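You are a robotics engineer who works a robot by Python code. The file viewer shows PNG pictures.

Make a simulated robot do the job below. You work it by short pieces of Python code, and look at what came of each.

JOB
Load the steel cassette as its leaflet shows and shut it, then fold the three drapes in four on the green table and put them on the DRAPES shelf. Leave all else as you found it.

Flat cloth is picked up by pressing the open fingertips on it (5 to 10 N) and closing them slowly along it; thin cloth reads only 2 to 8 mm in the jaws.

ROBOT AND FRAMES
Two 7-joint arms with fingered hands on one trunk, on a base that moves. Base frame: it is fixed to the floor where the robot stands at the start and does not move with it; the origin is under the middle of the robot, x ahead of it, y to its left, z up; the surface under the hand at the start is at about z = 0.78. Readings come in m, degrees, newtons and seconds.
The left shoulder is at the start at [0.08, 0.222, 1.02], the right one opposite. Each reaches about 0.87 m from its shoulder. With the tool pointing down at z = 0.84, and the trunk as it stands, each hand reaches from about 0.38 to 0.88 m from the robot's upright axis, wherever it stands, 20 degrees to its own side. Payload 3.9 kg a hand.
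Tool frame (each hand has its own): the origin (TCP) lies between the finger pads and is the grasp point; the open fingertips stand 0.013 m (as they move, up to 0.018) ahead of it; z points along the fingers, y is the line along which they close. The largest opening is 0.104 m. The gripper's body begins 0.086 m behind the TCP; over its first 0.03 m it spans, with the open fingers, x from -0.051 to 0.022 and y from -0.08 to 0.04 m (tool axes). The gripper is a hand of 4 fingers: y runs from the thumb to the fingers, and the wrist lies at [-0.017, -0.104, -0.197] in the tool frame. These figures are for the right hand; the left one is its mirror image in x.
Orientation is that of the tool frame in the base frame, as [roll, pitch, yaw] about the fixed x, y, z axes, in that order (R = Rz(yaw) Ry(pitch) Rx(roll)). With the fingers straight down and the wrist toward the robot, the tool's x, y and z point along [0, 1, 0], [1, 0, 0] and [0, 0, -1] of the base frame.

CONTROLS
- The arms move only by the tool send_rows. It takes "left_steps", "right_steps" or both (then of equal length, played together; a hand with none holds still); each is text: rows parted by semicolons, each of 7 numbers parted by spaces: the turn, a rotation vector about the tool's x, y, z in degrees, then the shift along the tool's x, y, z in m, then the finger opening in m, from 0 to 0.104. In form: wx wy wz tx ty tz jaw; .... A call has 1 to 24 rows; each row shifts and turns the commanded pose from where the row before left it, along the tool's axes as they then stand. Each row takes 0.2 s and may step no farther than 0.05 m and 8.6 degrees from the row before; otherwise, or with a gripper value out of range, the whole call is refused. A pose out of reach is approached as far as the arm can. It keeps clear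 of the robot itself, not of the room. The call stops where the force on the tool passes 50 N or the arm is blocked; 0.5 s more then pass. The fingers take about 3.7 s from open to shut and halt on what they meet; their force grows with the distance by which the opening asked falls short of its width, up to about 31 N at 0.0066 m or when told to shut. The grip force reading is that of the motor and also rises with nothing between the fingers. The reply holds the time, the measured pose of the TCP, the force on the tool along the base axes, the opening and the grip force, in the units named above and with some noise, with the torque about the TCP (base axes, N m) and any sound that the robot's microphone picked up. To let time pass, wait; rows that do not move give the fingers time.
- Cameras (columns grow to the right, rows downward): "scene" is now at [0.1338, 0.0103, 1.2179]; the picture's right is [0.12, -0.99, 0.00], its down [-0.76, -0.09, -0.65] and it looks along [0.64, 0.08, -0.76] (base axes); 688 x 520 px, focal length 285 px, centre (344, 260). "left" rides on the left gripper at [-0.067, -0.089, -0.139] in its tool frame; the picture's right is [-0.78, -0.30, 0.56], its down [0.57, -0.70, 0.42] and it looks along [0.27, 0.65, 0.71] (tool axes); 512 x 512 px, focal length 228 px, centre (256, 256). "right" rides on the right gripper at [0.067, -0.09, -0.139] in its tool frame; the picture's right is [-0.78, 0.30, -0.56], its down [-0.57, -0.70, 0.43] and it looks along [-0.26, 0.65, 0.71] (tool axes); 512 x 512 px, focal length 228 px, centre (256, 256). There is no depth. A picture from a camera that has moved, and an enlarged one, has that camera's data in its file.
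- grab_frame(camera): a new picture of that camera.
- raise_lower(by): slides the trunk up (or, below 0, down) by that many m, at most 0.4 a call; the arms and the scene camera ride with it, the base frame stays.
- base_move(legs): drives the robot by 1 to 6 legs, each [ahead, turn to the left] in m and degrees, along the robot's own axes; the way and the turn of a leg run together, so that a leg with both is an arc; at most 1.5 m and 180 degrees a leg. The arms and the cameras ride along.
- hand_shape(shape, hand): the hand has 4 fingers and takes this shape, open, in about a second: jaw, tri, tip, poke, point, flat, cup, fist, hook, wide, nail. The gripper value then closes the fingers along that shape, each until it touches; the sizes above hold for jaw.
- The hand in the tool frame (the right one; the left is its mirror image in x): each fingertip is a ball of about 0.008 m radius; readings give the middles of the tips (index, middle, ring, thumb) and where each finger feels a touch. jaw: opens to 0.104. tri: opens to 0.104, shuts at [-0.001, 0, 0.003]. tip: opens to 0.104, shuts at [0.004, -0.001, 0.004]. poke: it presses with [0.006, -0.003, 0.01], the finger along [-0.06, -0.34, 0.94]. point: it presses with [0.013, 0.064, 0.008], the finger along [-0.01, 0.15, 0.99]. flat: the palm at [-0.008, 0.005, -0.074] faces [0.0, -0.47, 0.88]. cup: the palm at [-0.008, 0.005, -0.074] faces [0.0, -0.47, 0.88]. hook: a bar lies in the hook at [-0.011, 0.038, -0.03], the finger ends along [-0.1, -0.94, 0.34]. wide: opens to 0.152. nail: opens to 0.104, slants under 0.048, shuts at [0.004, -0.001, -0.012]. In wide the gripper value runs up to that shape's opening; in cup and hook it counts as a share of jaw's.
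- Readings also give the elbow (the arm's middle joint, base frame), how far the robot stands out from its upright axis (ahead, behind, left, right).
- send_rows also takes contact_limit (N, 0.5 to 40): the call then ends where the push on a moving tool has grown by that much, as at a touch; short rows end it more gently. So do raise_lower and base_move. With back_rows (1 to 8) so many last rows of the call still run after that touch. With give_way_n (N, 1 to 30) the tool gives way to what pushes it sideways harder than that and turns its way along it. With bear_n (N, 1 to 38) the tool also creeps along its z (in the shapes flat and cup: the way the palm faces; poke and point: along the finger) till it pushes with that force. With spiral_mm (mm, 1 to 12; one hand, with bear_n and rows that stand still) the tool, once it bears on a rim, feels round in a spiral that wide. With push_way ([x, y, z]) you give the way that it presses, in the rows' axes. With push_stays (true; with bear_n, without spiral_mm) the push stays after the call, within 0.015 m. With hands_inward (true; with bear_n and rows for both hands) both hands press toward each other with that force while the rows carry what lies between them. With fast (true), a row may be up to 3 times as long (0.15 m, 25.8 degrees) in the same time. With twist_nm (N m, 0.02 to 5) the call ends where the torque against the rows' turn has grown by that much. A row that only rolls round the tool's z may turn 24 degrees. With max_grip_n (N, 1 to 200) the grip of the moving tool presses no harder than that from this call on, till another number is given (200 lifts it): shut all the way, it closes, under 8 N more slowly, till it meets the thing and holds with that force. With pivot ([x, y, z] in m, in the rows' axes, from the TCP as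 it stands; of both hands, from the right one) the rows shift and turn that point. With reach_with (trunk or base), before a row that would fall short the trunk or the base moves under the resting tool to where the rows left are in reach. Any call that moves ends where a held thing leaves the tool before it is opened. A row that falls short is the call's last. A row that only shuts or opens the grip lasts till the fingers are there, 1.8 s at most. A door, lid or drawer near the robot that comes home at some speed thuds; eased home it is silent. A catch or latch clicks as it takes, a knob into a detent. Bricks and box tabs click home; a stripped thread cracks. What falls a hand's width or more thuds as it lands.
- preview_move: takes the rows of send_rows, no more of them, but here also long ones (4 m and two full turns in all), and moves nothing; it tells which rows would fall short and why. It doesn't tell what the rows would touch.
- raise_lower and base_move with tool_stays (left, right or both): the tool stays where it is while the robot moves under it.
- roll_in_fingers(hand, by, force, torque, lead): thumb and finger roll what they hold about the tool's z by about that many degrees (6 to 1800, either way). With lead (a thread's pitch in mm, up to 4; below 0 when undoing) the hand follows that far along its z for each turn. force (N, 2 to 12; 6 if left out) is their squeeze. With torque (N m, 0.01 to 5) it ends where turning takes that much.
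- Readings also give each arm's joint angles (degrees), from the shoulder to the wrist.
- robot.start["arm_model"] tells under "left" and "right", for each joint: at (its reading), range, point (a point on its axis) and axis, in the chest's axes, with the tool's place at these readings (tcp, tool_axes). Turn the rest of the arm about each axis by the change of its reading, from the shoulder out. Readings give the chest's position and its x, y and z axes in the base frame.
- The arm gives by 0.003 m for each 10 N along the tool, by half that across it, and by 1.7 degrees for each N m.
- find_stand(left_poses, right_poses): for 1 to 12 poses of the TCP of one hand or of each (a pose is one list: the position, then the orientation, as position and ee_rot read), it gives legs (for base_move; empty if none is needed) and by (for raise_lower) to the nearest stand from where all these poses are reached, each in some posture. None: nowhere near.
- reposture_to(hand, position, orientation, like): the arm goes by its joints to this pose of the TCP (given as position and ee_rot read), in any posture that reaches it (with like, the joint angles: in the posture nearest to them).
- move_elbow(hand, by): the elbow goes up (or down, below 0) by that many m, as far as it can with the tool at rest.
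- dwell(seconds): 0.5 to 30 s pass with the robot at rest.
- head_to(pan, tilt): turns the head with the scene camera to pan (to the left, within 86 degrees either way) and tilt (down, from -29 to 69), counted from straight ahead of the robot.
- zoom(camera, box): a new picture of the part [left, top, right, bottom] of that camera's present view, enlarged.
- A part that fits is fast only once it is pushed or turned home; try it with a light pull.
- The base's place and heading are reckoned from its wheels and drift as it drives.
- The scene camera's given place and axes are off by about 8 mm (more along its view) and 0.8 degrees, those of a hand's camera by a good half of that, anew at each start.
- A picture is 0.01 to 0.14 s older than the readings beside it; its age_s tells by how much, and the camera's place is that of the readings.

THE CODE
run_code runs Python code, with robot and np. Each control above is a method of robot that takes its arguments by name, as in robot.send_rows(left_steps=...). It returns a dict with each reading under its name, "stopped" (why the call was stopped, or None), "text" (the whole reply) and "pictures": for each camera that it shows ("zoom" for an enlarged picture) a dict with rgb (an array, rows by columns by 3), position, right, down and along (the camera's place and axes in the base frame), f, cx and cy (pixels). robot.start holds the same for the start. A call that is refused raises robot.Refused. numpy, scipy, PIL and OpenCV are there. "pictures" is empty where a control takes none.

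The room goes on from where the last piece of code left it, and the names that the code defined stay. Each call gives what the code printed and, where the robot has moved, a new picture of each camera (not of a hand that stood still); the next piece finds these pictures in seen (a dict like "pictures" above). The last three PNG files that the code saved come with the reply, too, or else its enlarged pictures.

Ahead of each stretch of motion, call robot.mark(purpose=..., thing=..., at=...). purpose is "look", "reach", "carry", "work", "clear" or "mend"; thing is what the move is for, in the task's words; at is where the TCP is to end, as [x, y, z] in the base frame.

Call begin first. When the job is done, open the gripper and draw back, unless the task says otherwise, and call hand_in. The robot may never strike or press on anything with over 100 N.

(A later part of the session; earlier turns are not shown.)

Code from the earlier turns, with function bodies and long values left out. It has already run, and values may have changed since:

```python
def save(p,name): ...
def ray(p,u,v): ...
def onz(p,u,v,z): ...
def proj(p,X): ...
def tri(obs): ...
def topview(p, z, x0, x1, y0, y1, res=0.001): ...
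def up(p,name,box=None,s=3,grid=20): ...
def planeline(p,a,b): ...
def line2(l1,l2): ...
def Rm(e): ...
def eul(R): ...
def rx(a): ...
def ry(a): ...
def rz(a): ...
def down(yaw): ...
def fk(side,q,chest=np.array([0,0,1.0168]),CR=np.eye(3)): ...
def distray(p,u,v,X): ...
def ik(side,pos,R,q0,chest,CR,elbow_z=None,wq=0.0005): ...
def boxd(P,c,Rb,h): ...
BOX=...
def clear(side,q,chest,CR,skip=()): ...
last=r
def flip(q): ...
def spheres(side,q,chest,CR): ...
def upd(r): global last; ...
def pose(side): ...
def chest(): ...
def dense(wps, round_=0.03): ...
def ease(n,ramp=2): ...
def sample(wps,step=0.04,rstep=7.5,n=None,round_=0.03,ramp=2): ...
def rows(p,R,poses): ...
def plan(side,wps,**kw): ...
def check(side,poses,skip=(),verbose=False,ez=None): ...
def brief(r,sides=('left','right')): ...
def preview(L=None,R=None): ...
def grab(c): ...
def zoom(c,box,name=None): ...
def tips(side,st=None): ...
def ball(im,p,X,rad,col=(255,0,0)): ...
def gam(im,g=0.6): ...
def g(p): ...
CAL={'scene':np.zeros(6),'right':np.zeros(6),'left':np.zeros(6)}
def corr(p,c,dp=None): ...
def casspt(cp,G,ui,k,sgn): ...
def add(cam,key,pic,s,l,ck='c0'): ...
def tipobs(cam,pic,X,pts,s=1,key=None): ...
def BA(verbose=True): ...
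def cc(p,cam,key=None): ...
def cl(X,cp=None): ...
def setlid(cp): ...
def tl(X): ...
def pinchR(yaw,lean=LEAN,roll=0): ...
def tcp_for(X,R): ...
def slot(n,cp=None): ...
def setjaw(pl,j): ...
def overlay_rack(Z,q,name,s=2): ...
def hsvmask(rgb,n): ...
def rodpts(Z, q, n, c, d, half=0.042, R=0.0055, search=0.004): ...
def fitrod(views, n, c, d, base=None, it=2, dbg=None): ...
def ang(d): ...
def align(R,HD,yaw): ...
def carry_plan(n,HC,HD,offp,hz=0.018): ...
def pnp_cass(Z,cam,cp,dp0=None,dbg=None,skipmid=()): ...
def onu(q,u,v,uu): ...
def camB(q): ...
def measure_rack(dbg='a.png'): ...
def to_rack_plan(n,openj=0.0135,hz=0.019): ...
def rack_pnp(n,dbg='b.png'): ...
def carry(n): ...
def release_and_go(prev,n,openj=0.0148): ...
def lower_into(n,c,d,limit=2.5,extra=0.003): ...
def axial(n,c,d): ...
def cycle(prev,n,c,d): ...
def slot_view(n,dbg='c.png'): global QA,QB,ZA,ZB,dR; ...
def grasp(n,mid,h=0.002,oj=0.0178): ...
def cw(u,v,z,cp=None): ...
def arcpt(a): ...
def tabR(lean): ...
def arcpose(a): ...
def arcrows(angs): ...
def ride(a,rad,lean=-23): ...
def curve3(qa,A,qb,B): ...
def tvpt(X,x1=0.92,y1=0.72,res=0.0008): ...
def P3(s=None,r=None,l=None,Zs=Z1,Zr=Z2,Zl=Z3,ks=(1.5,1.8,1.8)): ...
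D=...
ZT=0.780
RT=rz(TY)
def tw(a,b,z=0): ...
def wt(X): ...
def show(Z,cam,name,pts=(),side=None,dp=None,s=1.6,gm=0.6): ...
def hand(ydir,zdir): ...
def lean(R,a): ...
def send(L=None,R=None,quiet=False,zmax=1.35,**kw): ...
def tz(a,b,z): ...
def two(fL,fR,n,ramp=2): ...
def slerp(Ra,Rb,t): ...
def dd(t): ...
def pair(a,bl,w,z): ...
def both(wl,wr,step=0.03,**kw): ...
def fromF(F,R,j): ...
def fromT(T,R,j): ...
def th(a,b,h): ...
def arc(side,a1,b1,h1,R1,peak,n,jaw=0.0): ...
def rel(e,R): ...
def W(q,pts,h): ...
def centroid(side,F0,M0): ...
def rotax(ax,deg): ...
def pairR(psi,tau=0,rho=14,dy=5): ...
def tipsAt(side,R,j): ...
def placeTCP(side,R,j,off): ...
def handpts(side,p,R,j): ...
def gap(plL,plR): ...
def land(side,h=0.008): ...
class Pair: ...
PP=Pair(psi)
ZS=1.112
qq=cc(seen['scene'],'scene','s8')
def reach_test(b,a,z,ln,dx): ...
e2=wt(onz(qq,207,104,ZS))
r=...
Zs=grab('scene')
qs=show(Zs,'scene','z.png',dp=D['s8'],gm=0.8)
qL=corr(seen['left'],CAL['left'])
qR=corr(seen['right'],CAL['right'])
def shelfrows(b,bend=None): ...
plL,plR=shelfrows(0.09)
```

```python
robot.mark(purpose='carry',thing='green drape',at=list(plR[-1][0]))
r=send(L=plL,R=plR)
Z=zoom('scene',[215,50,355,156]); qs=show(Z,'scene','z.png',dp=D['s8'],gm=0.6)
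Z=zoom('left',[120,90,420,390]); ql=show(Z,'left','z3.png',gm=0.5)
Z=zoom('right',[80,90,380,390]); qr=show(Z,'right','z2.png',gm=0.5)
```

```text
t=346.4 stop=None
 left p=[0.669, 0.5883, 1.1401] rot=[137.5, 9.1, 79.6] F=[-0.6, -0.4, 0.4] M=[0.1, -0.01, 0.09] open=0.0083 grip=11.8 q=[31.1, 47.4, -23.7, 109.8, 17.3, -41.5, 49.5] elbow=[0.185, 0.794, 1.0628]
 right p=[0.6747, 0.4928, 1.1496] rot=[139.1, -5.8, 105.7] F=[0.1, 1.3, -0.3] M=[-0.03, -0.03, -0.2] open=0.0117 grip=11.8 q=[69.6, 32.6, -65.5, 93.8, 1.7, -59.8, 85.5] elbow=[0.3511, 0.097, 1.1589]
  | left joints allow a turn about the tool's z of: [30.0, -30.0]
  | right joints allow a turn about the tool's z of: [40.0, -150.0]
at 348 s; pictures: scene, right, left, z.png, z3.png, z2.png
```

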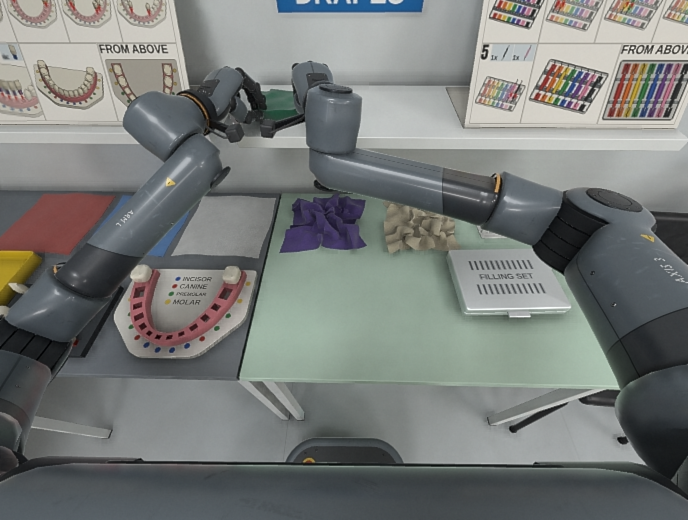

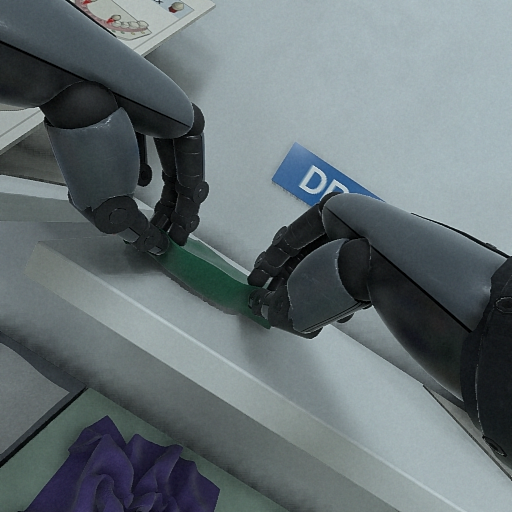

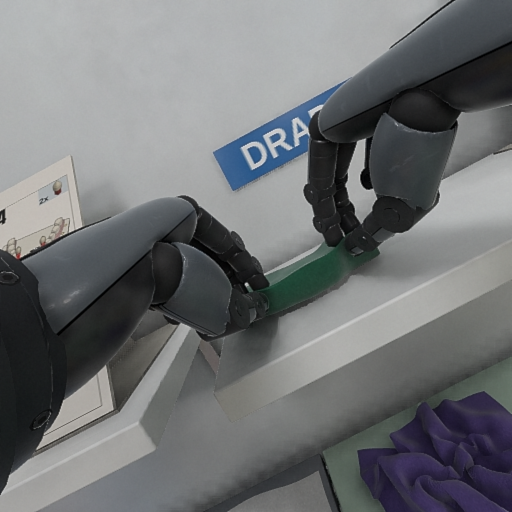

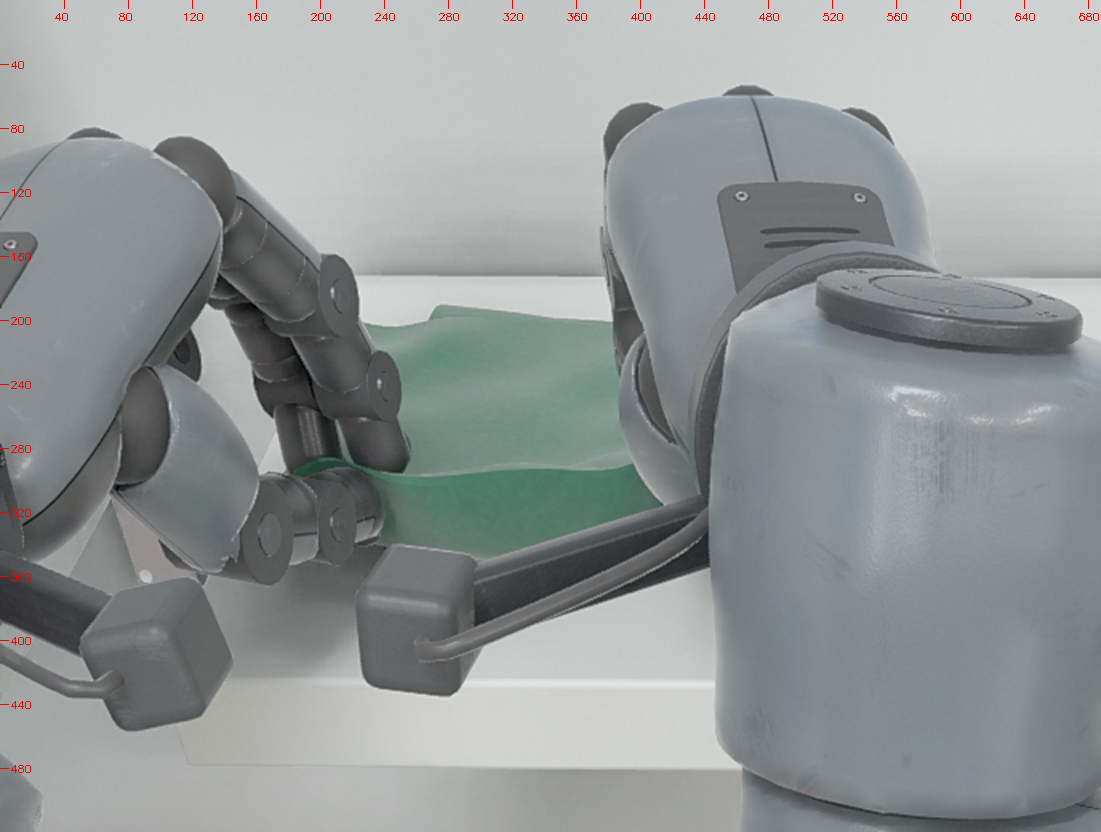

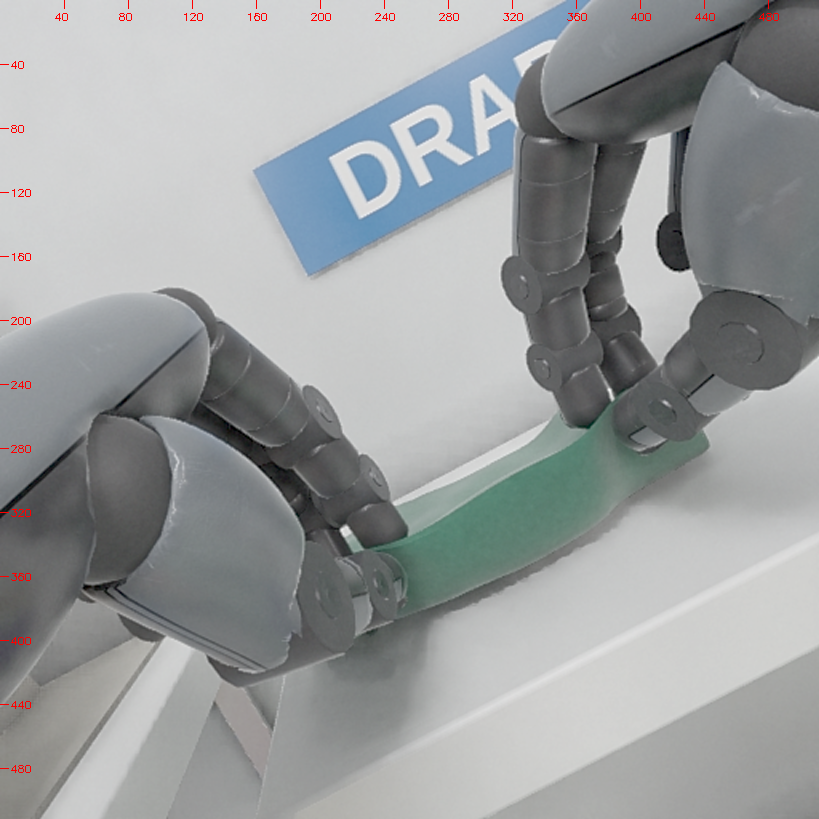

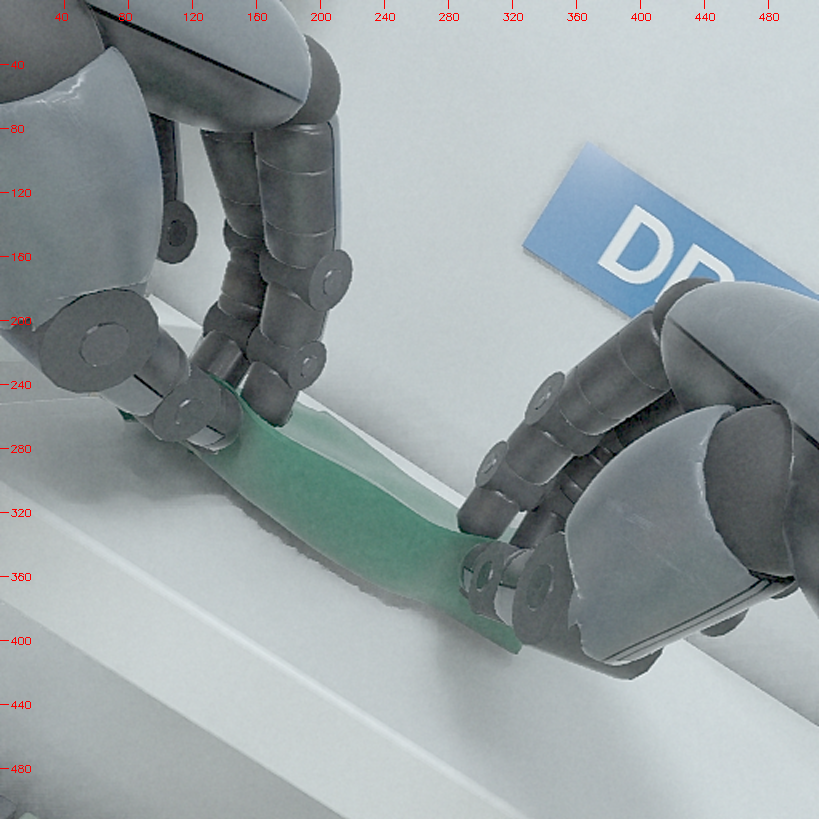

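```python
def release_rows():
    m,F=PP.now(); A=RT@np.array([1.0,0,0]); U=np.array([0,0,1.0])
    seq=[(-0.006,-0.003,0.0),(-0.012,-0.004,0.0),(-0.016,-0.002,0.018),(-0.023,0.001,0.026),(-0.035,0.004,0.03),(-0.055,0.010,0.032),(-0.08,0.018,0.034),(-0.10,0.025,0.036)]
    L=[(m+A*da+U*dz+F@PP.oL,F@PP.RL,j) for da,dz,j in seq]; Rr=[(m+A*da+U*dz+F@PP.oR,F@PP.RR,j) for da,dz,j in seq]
    return L,Rr
plL,plR=release_rows()
for sd,pl in (('left',plL),('right',plR)):
    o=[]
    for x in pl:
        P,rr=handpts(sd,*x); k=np.array([wt(y)[0]>0.365 for y in P]); o.append((P[:,2]-rr-ZS)[k].min().round(3) if k.any() else None)
    print(sd,o)
robot.mark(purpose='clear',thing='green drape',at=list(plR[-1][0]))
r=send(L=plL,R=plR)
Z=zoom('scene',[215,50,355,156]); qs=show(Z,'scene','z.png',dp=D['s8'],gm=0.6)
Z=zoom('left',[180,150,420,390]); ql=show(Z,'left','z3.png',gm=0.5)
```

```text
left [np.float64(0.008), np.float64(0.007), np.float64(0.003), np.float64(0.003), np.float64(0.005), np.float64(0.041), None, None]
right [np.float64(0.018), np.float64(0.017), np.float64(0.013), np.float64(0.013), np.float64(0.015), np.float64(0.051), None, None]
t=350.4 stop=None
 left p=[0.5697, 0.5837, 1.1651] rot=[138.2, 9.1, 79.1] F=[-0.7, -0.4, 0.4] M=[0.07, -0.02, 0.1] open=0.0356 grip=0.1 q=[18.4, 54.7, -15.1, 131.5, 18.9, -50.2, 53.2] elbow=[0.124, 0.827, 1.0631]
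 right p=[0.5738, 0.4878, 1.1753] rot=[139.1, -5.8, 106.2] F=[0.2, 1.1, -0.5] M=[-0.01, -0.04, -0.16] open=0.0347 grip=0.1 q=[67.4, 36.9, -64.0, 115.3, 2.1, -76.1, 85.0] elbow=[0.3451, 0.074, 1.1569]
  | left joints allow a turn about the tool's z of: [40.0, -30.0]
  | right joints allow a turn about the tool's z of: [40.0, -70.0]
at 350 s; pictures: scene, right, left, z.png, z3.png
```

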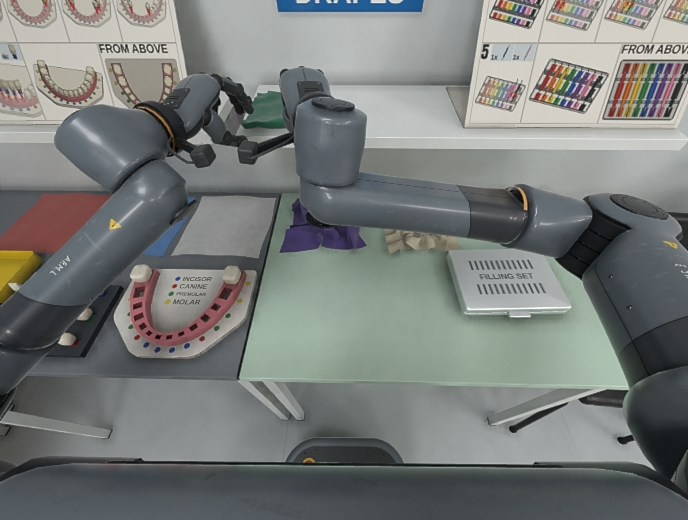

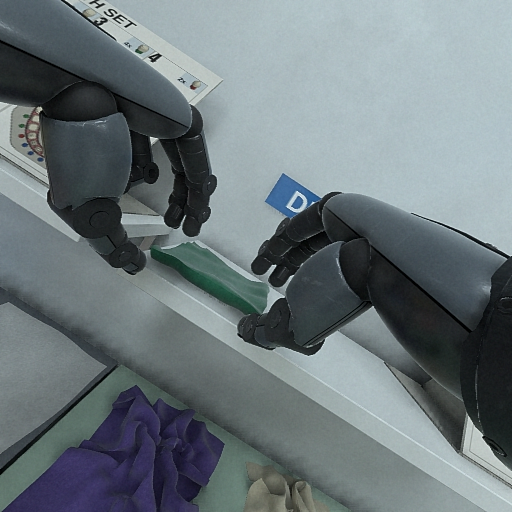

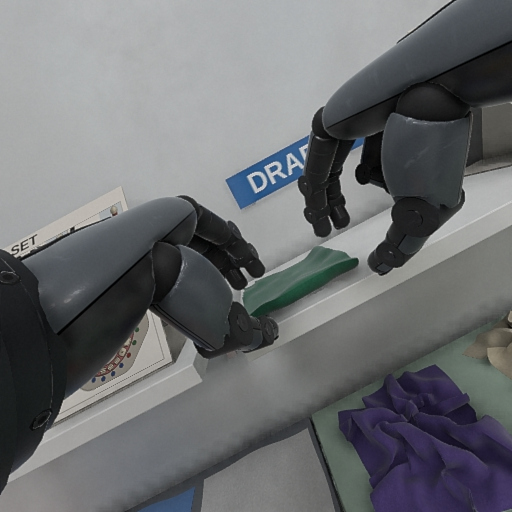

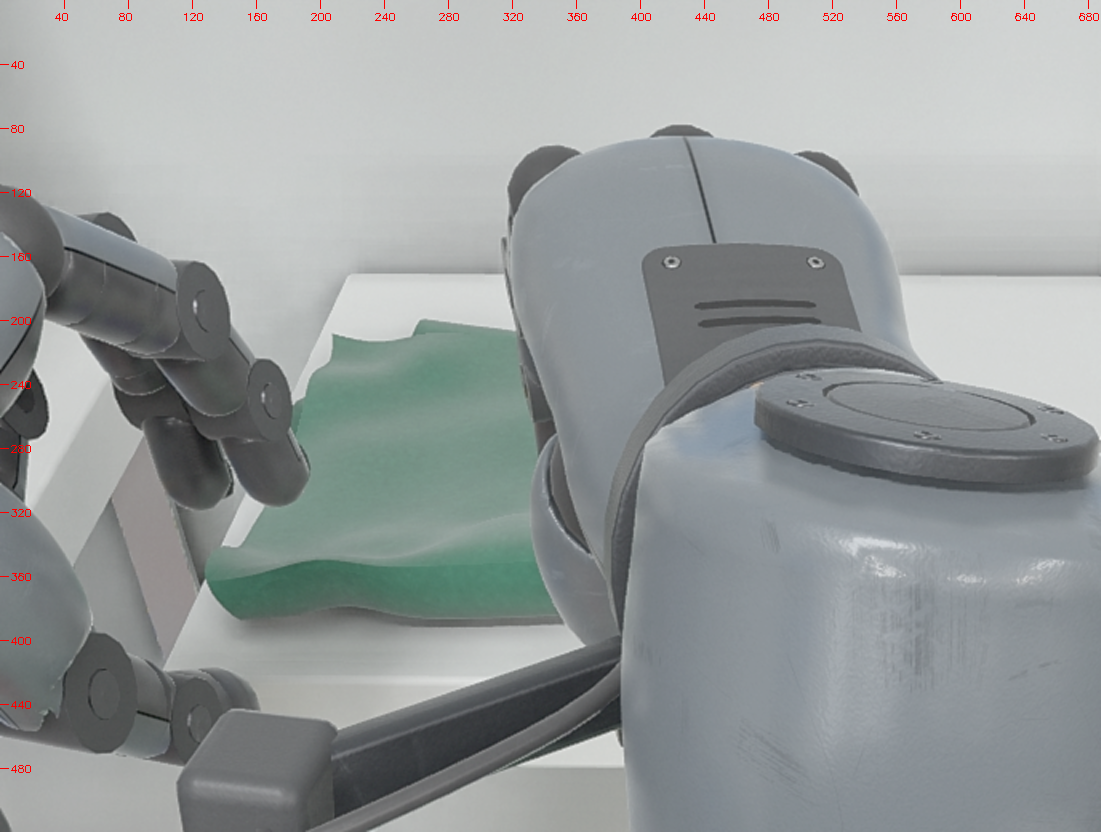

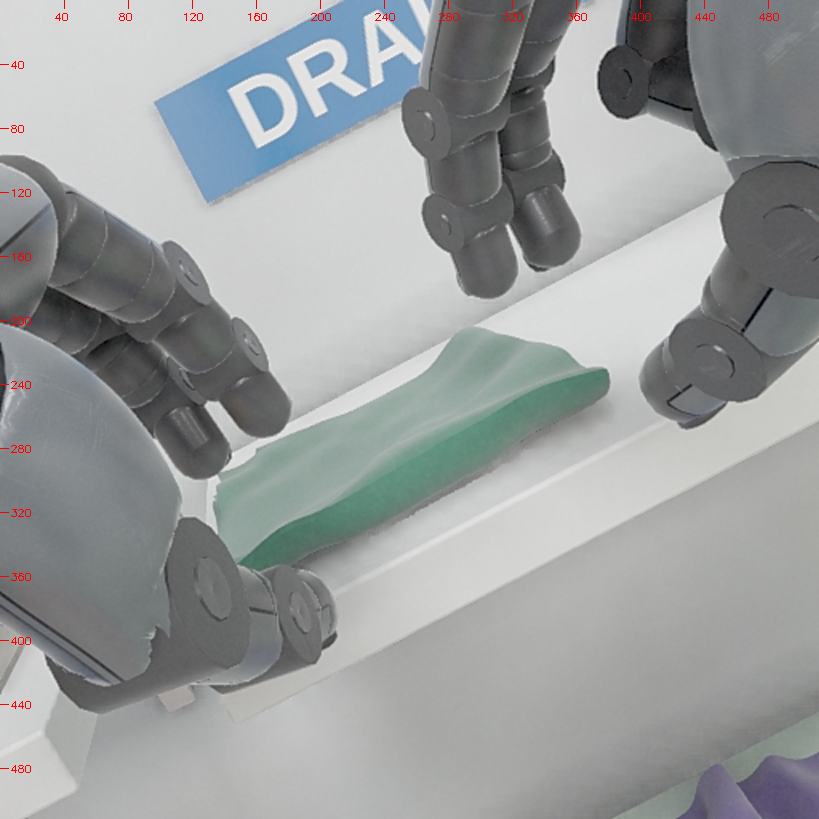

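```python
print('green',[wt(onz(qs,*uv,ZS+h)).round(3).tolist()[:2] for uv,h in [((208,209),0.012),((262,200),0.008),((130,358),0.015),((150,385),0.004),((300,385),0.004)]])
Z=zoom('scene',[270,190,380,273]); qs=show(Z,'scene','z.png',dp=D['s8'],gm=0.6)
Z=zoom('left',[320,340,512,512]); ql=show(Z,'left','z3.png',gm=0.45)
Z=zoom('right',[0,350,240,512]); qr=show(Z,'right','z2.png',gm=0.45)
```

```text
green [[0.547, 0.014], [0.566, 0.035], [0.402, 0.011], [0.401, 0.017], [0.401, 0.079]]
at 350 s; pictures: z.png, z3.png, z2.png
```

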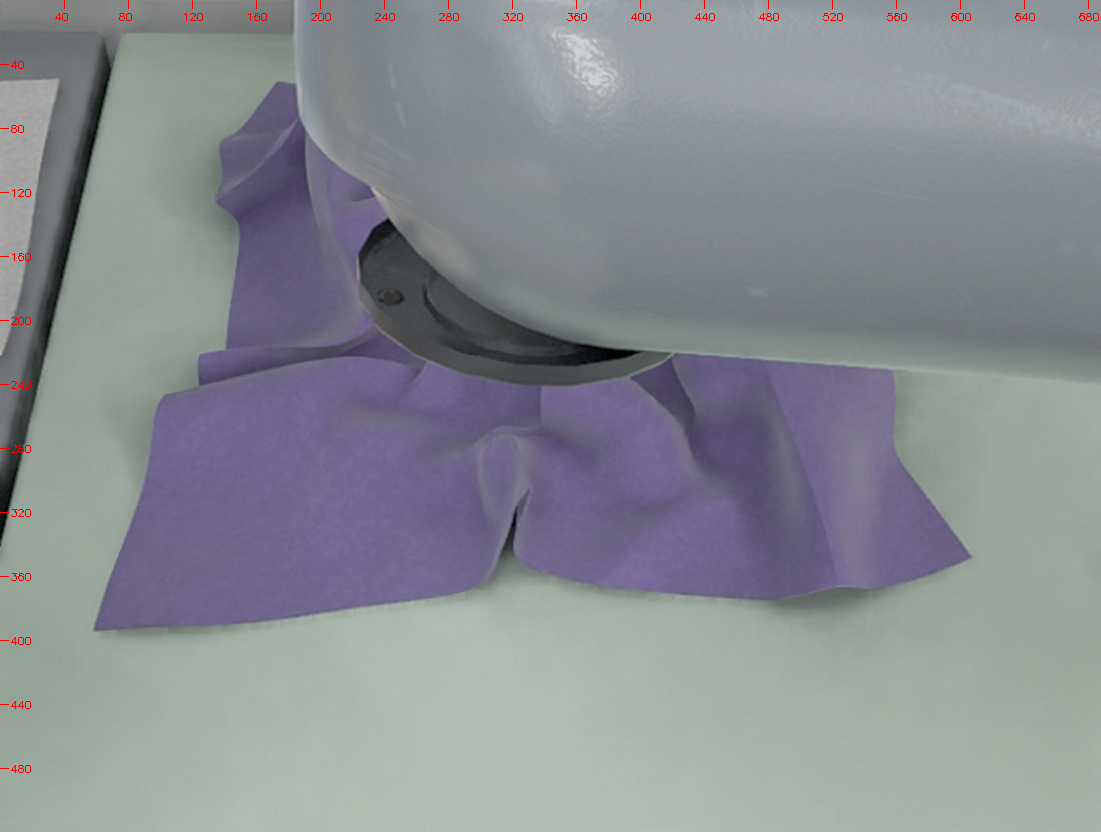

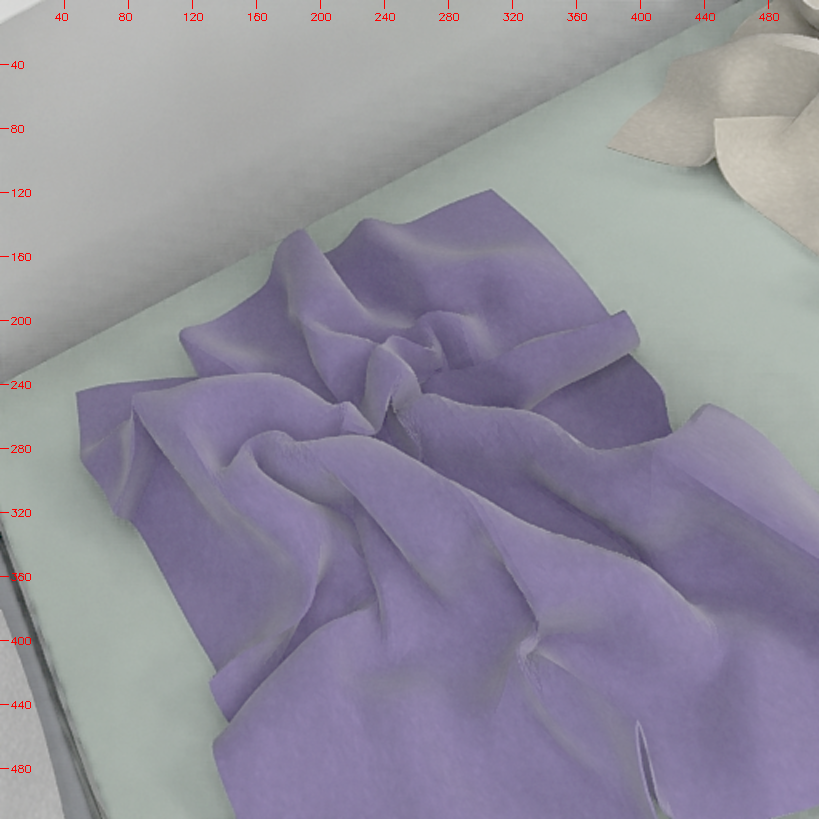

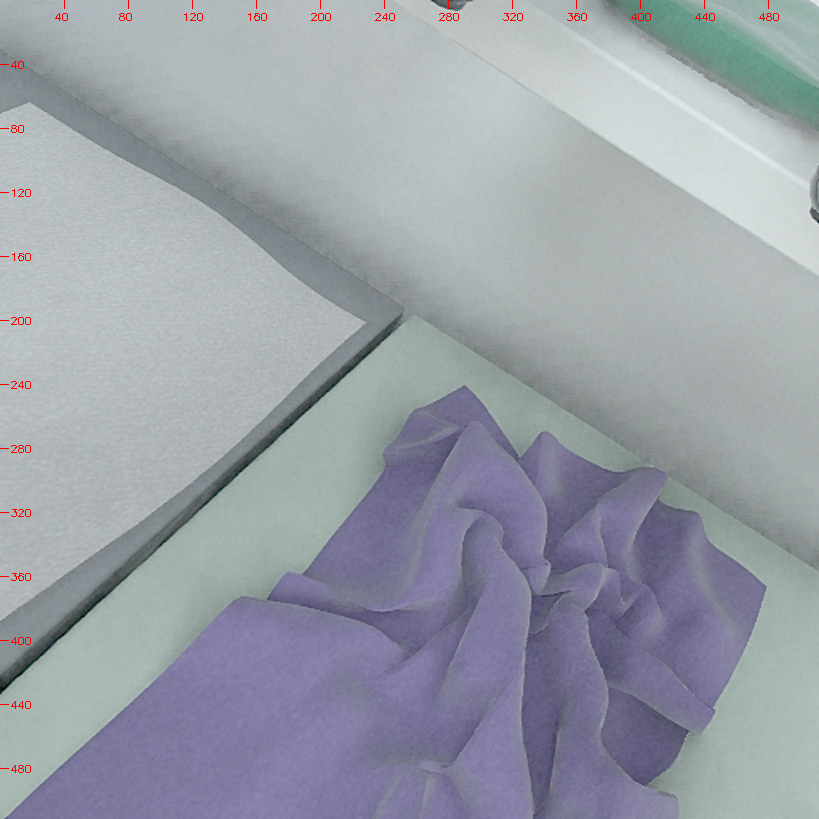

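```python
print('purple',W(qs,[(59,394),(180,386),(85,320),(606,348),(545,367),(560,285),(525,366),(480,230)],0.003))
def iktest(side,seq,dx=0.0,skip=()):
    ch,CR=chest(); sh=RT@np.array([dx,0,0]); ch=ch+sh
    q=np.array(last[side+'_joint angles'],float); p0,R0=pose(side); p0=p0+sh; out=[]
    for p,R in seq:
        for t in np.linspace(0.1,1,10): q,e,a_=ik(side,p0+(p-p0)*t,slerp(R0,R,t),q,ch,CR)
        cl=clear(side,q,ch,CR,skip); k=min(cl,key=lambda k:cl[k][0] if k!='table' else 9)
        print(' ',side,wt(p).round(2),'e',round(float(e),3),q.round(0),k,cl[k]); p0,R0=p,R
def zlay(th,cen,w=0.255,ln=-15):
    t=np.radians(th); d=np.array([np.cos(t),-np.sin(t)]); e=np.array([np.sin(t),np.cos(t)])   # (a,b): d toward crease, e toward right hand
    out={'left':[],'right':[]}
    for s,h,l in [(-0.08,0.32,ln),(0.08,0.17,ln),(-0.055,0.02,0)]:
        for sd,sg,yw in (('left',-1,48),('right',1,138)):
            ab=np.array(cen)+d*s+e*sg*w/2; out[sd].append((tw(ab[0],ab[1],h),lean(down(yw+th),l)))
    RLq,RRq,c,nn=pairR(3+th if th>0 else 183+th,1.0); m=tw(cen[0],cen[1],0.018)
    out['left'].append((m+c*0.05,RLq)); out['right'].append((m-c*0.05,RRq))
    return out
for th in (35,-45):
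    o=zlay(th,(0.19,0.25)); print(th)
    iktest('left',[(tw(0.38,0.05,0.02),down(48))]+o['left']); iktest('right',[(tw(0.39,0.25,0.02),down(138))]+o['right'])
```

```text
purple [[0.341, 0.033], [0.346, 0.088], [0.385, 0.039], [0.371, 0.283], [0.359, 0.255], [0.41, 0.263], [0.36, 0.246], [0.446, 0.224]]
35
  left [0.38 0.05 0.02] e 0.0 [ 44.  43. -52.  76.  71. -44. -15.] shelf2 (0.057, 'wrist')
  left [0.05 0.19 0.32] e 0.005 [ -11.  -23.  -68.  144.  -59. -104.    3.] model (0.273, 'elbow')
  left [0.18 0.1  0.17] e 0.0 [-18. -22. -27. 135. -23. -72. -13.] model (0.159, 'hand')
  left [0.07 0.18 0.02] e 0.0 [-42. -16. -42. 123. -34. -58.   2.] model (0.154, 'hand')
  left [0.23 0.22 0.02] e 0.0 [ 15.  -9.  -9.  91.  30. -86. -38.] model (0.108, 'fore')
  right [0.39 0.25 0.02] e 0.0 [ 67.  34. -88.  70.  72. -28.  14.] shelf (0.052, 'wrist')
  right [0.2  0.4  0.32] e 0.0 [ 82. 101. -71. 134. 118. -45. -38.] shelf (0.147, 'hand')
  right [0.33 0.31 0.17] e 0.0 [ 76.  63. -83. 104.  95. -34. -32.] shelf (0.038, 'neck')
  right [0.22 0.39 0.02] e 0.0 [ 59.  68. -86. 105. 107. -32. -48.] cass (0.091, 'hand')
  right [0.15 0.28 0.02] e 0.0 [ -0.  12. -54. 107. -34. -95. 106.] cass (0.166, 'hand')
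-45
  left [0.38 0.05 0.02] e 0.0 [ 44.  43. -52.  76.  71. -44. -15.] shelf2 (0.057, 'wrist')
  left [0.22 0.1  0.32] e 0.0 [ 49.  71. -30. 125. 101. -68. -35.] shelf (0.125, 'hand')
  left [0.34 0.22 0.17] e 0.0 [ 57.  40. -53.  93.  81. -59. -42.] shelf (0.02, 'neck')
  left [0.24 0.12 0.02] e 0.0 [ 40.  48. -54.  95.  89. -58. -52.] model (0.084, 'neck')
  left [0.15 0.21 0.02] e 0.0 [ -9.  -2. -49. 102. -46. -81.  89.] model (0.171, 'hand')
  right [0.39 0.25 0.02] e 0.0 [ 67.  34. -88.  70.  72. -28.  14.] shelf (0.052, 'wrist')
  right [0.04 0.28 0.32] e 0.007 [ -15.  -23.  -71.  144.  -69. -103.    9.] shelf (0.292, 'hand')
  right [0.16 0.4  0.17] e 0.0 [-25. -22. -26. 141. -27. -70.  -8.] cass (0.178, 'hand')
  right [0.06 0.3  0.02] e 0.0 [-49. -18. -42. 125. -40. -54.  10.] cass (0.173, 'hand')
  right [0.23 0.29 0.02] e 0.0 [  8.  -5.  -6. 100.  30. -85. -33.] cass (0.137, 'neck')
at 350 s; pictures: none, as the robot has not moved
```

```python
j0=0.03
def cornerpose(side,ab,yaw,inset,j,h,tilt):
    R=down(yaw)@rx(tilt); y=down(yaw)[:,1]
    p=tw(ab[0],ab[1],0)+y*(inset+j/2+0.009); p[2]=ZT+h; return p,R
GL,RLg=cornerpose('left',(0.341,0.033),47,0.013,j0,0.028,0.0)
GR,RRg=cornerpose('right',(0.371,0.283),160,0.013,j0,0.032,-0.5)
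wl=[(tz(0.27,0.05,1.10),lean(down(75),-30),j0),(tz(0.27,0.05,0.90),lean(down(55),-12),j0),(GL+np.array([-0.015,0,0.015]),RLg,j0),(GL,RLg,j0)]
wr=[(tz(0.27,0.2,1.12),lean(down(115),-30),j0),(tz(0.27,0.25,0.90),lean(down(145),-14),j0),(GR+np.array([-0.025,0,0.006]),RRg,j0),(GR,RRg,j0)]
plL,plR=both(wl,wr,step=0.036,round_=0.04)
print(len(plL),gap(plL,plR).min()); check('left',plL); check('right',plR); preview(L=plL,R=plR)
```

```text
16 0.027
end q [ 42.  44. -51.  81.  68. -46. -13.] {'table': (0.042, 'hand', 15), 'shelf': (0.062, 'wrist', 14), 'shelf2': (0.058, 'wrist', 15), 'wall': (0.184, 'hand', 15), 'cass': (0.404, 'hand', 15), 'model': (0.077, 'neck', 15), 'leaflet': (0.408, 'hand', 5), 'leaflet2': (0.117, 'wrist', 15)}
end q [ 65.  30. -74.  61.  98. -41. -36.] {'table': (0.046, 'hand', 15), 'shelf': (0.03, 'wrist', 15), 'shelf2': (0.198, 'hand', 0), 'wall': (0.169, 'hand', 15), 'cass': (0.194, 'wrist', 15), 'model': (0.238, 'hand', 12), 'leaflet': (0.111, 'wrist', 15), 'leaflet2': (0.25, 'hand', 0)}
every row is in reach
left fingertips at the last pose, as now bent (base frame): [[0.632, 0.546, 0.805], [0.646, 0.56, 0.805], [0.635, 0.596, 0.863], [0.601, 0.587, 0.806]]
right fingertips at the last pose, as now bent (base frame): [[0.647, 0.407, 0.808], [0.666, 0.401, 0.808], [0.673, 0.363, 0.866], [0.638, 0.355, 0.809]]
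at 350 s; pictures: scene
```

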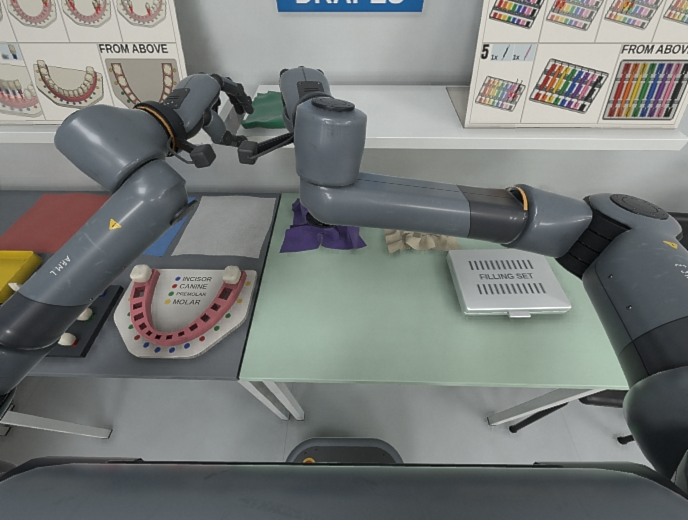

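```python
def thumbpose(ab,yaw,j,h,tilt):
    R=down(yaw)@rx(tilt); y=down(yaw)[:,1]
    p=tw(ab[0],ab[1],0)+y*(j/2+0.009); p[2]=ZT+h; return p,R
GR,RRg=thumbpose((0.3755,0.2705),143,j0,0.030,-0.5)
wr=[(tz(0.27,0.2,1.12),lean(down(115),-30),j0),(tz(0.27,0.25,0.90),lean(down(138),-14),j0),(GR+np.array([-0.03,0,0.008]),RRg,j0),(GR,RRg,j0)]
plL,plR=both(wl,wr,step=0.036,round_=0.04)
print(len(plL),gap(plL,plR).min()); w=check('right',plR); assert w['shelf'][0]>0.035
robot.mark(purpose='reach',thing='purple drape',at=list(GR-np.array([0,0,0.014])))
r=send(L=plL,R=plR)
FL0,ML0,FR0,MR0=[np.array(last[k]) for k in ('left_force','left_moment','right_force','right_moment')]
Z=zoom('left',[180,220,340,380]); ql=show(Z,'left','z3.png',gm=0.42,pts=land('left',0.0))
Z=zoom('right',[170,220,330,380]); qr=show(Z,'right','z2.png',gm=0.42,pts=land('right',0.004))
Z=zoom('scene',[250,170,410,290]); qs=show(Z,'scene','z.png',dp=D['s8'],gm=0.5,pts=land('left',0.002)+land('right',0.002))
```

```text
16 0.027
end q [ 66.  34. -84.  70.  79. -31.   1.] {'table': (0.044, 'hand', 15), 'shelf': (0.04, 'wrist', 15), 'shelf2': (0.198, 'hand', 0), 'wall': (0.161, 'hand', 15), 'cass': (0.194, 'neck', 15), 'model': (0.245, 'hand', 11), 'leaflet': (0.128, 'wrist', 15), 'leaflet2': (0.25, 'hand', 0)}
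t=354.1 stop=None
 left p=[0.6201, 0.569, 0.8084] rot=[179.9, -0.2, 47.3] F=[-0.7, 0.2, -0.2] M=[-0.03, -0.13, 0.03] open=0.0311 grip=0.0 q=[43.4, 45.2, -54.0, 80.8, 69.2, -43.9, -11.2] elbow=[0.2301, 0.7689, 1.0809]
 right p=[0.6518, 0.377, 0.8109] rot=[179.6, 0.0, 142.9] F=[0.0, 0.0, 0.1] M=[-0.01, 0.0, 0.0] open=0.0306 grip=0.0 q=[68.9, 34.8, -87.8, 70.4, 81.8, -28.3, 2.2] elbow=[0.3462, 0.085, 1.149]
  | left joints allow a turn about the tool's z of: [50.0, -150.0]
  | right joints allow a turn about the tool's z of: [0.0, 0.0]
at 354 s; pictures: scene, right, left, z3.png, z2.png, z.png
```

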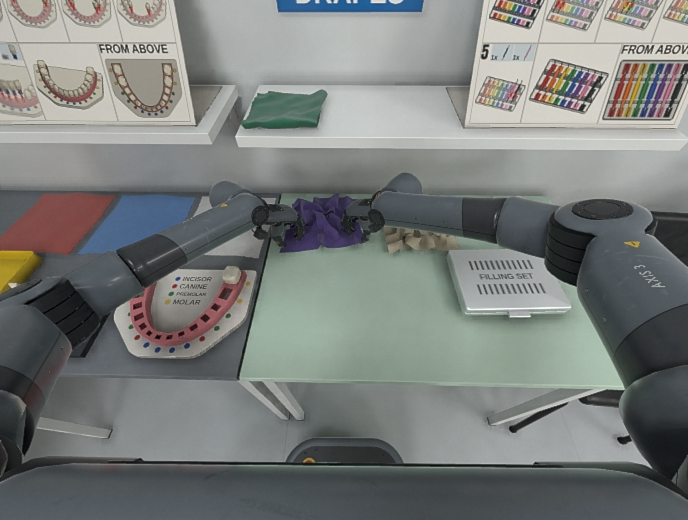

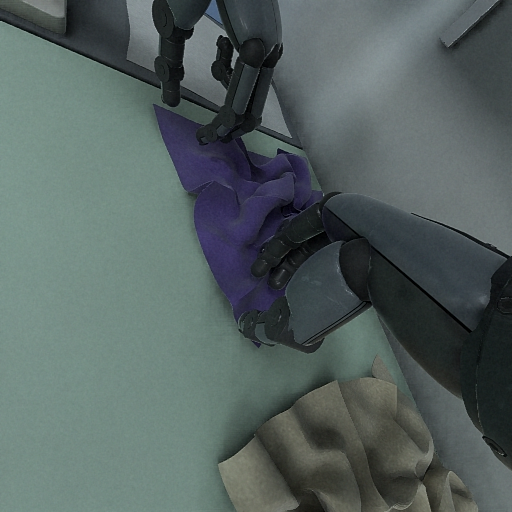

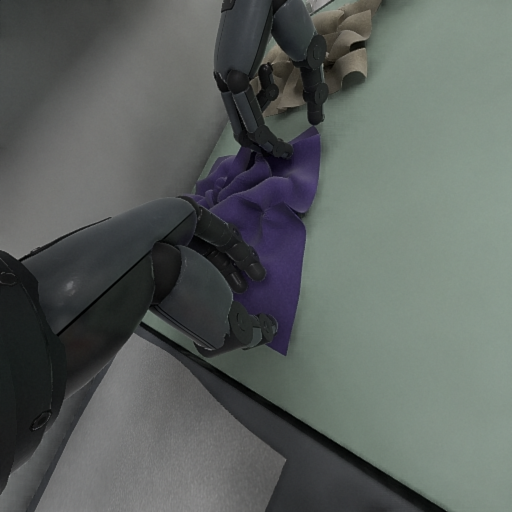

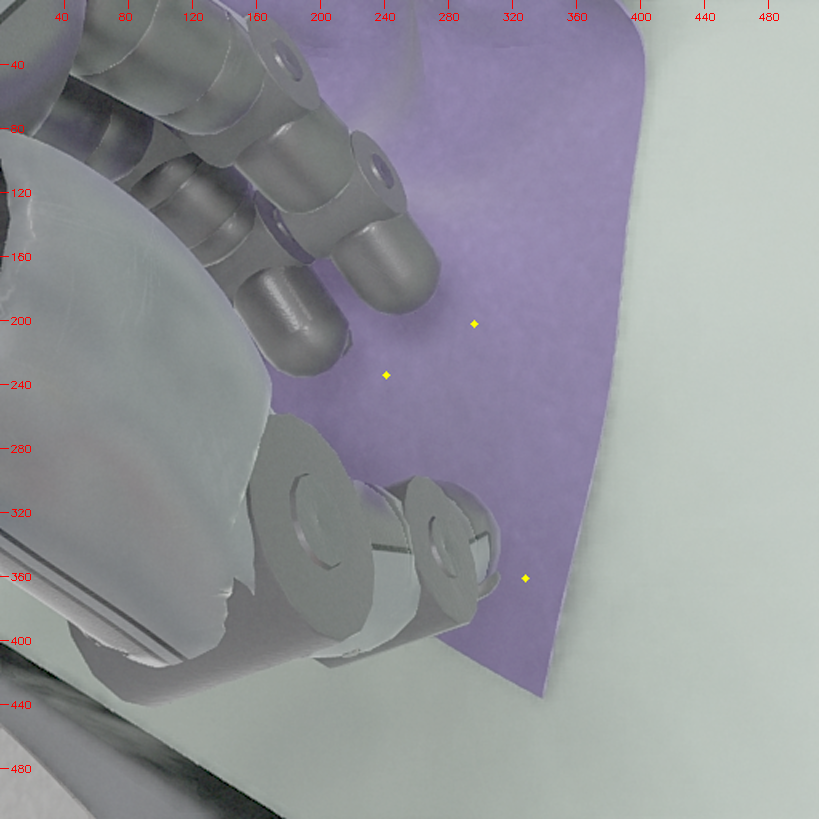

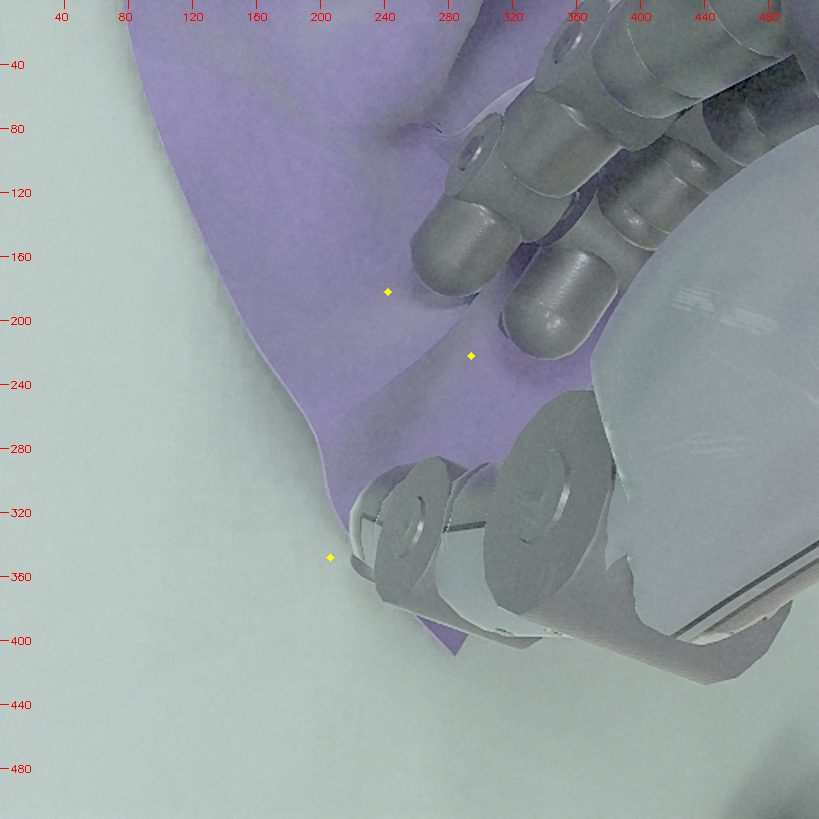

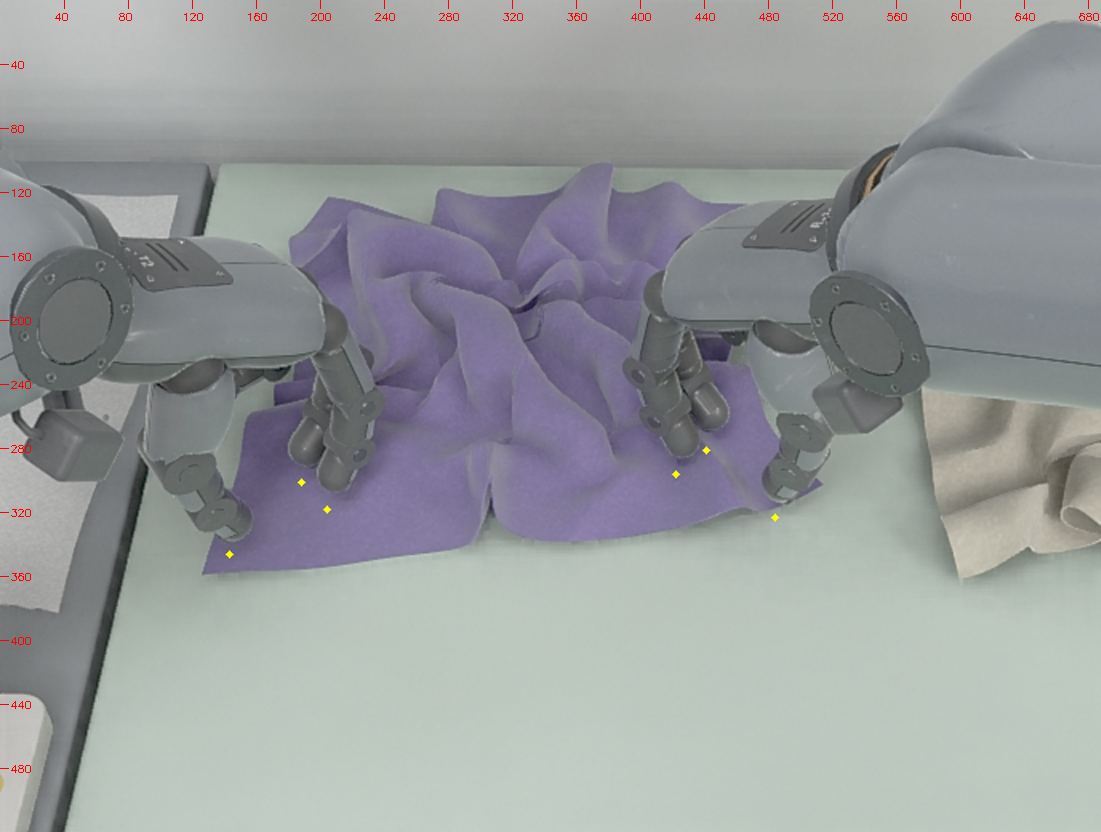

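```python
print('scene',W(qs,[(127,358),(513,303),(484,319),(470,318)],0.003), W(qs,[(513,303)],0.012))
print('right',W(qr,[(284,409),(220,335),(200,280),(150,200)],0.004),'left',W(ql,[(339,435),(370,300),(272,398)],-0.002))
qL=corr(seen['left'],CAL['left']); qR=corr(seen['right'],CAL['right'])
print(tri([(qs,513,303),(qr,284,409)]), wt(tri([(qs,513,303),(qr,284,409)])[0]), wt(tri([(qL,314,126),(qr,284,409)])[0]))
print([wt(x).round(3).tolist() for x in land('left')],[wt(x).round(3).tolist() for x in land('right')])
```

```text
scene [[0.341, 0.033], [0.393, 0.291], [0.378, 0.271], [0.379, 0.261]] [[0.385, 0.29]]
right [[0.393, 0.29], [0.38, 0.269], [0.378, 0.254], [0.368, 0.232]] left [[0.344, 0.027], [0.347, 0.06], [0.366, 0.029]]
(array([0.6573, 0.3395, 0.7826]), [0.0007, 0.0007]) [0.3936 0.2905 0.0026] [ 0.3972  0.2901 -0.0029]
[[0.377, 0.081, 0.008], [0.392, 0.068, 0.008], [0.352, 0.042, 0.008]] [[0.399, 0.229, 0.008], [0.413, 0.242, 0.008], [0.375, 0.271, 0.008]]
at 354 s; pictures: none, as the robot has not moved
```

```python
pL,RL=pose('left'); pR,RR=pose('right')
dR=RT@np.array([0.021,-0.006,0]); dL=RT@np.array([0.002,0.004,0]); U=np.array([0,0,1.0])
plL=[(pL+dL*0.5,RL,j0),(pL+dL-0.002*U,RL,j0),(pL+dL-0.006*U,RL,j0),(pL+dL-0.012*U,RL,j0)]
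plR=[(pR+dR*0.3+0.005*U,RR,j0),(pR+dR*0.85+0.005*U,RR,j0),(pR+dR-0.002*U,RR,j0),(pR+dR-0.011*U,RR,j0)]
check('right',plR)
r=send(L=plL,R=plR,quiet=True)
pL,RL=pose('left'); pR,RR=pose('right')
r=send(L=[(pL,RL,j0)]*4,R=[(pR,RR,j0)]*4,bear_n=6)
print(centroid('left',FL0,ML0),centroid('right',FR0,MR0))
Z=zoom('left',[180,220,340,380]); ql=show(Z,'left','z3.png',gm=0.42)
Z=zoom('right',[170,220,330,380]); qr=show(Z,'right','z2.png',gm=0.42)
```

```text
end q [ 68.  30. -84.  60.  89. -30.  -9.] {'table': (0.034, 'hand', 3), 'shelf': (0.028, 'wrist', 1), 'shelf2': (0.303, 'hand', 0), 'wall': (0.14, 'hand', 2), 'cass': (0.186, 'wrist', 3), 'model': (0.27, 'hand', 0), 'leaflet': (0.113, 'wrist', 1), 'leaflet2': (0.375, 'hand', 0)}
t=356.8 stop=None
 left p=[0.6213, 0.5732, 0.795] rot=[179.9, -0.5, 47.4] F=[-0.6, 0.5, 6.6] M=[0.11, 0.03, 0.03] open=0.0299 grip=0.1 q=[43.1, 43.8, -54.3, 77.9, 69.6, -42.7, -13.3] elbow=[0.231, 0.764, 1.077]
 right p=[0.673, 0.3725, 0.7982] rot=[179.5, 0.1, 142.9] F=[0.3, -0.3, 5.3] M=[-0.01, 0.0, 0.03] open=0.0306 grip=0.1 q=[67.5, 29.0, -84.0, 58.8, 89.4, -30.2, -10.1] elbow=[0.3461, 0.111, 1.1339]
  | left_mean force: [-0.99, 0.4, 4.37]
  | left_touch: [-, -, -, [-0.0039, -0.0267, 0.0129]]
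  | right_mean force: [0.4, -0.32, 3.84]
  | left joints allow a turn about the tool's z of: [40.0, -140.0]
  | right joints allow a turn about the tool's z of: [0.0, 0.0]
(array([-0.0008, -0.0313]), array([0.1, 0.3, 6.8])) (array([0., 0.]), array([ 0.3, -0.3,  5.2]))
at 357 s; pictures: scene, right, left, z3.png, z2.png
```

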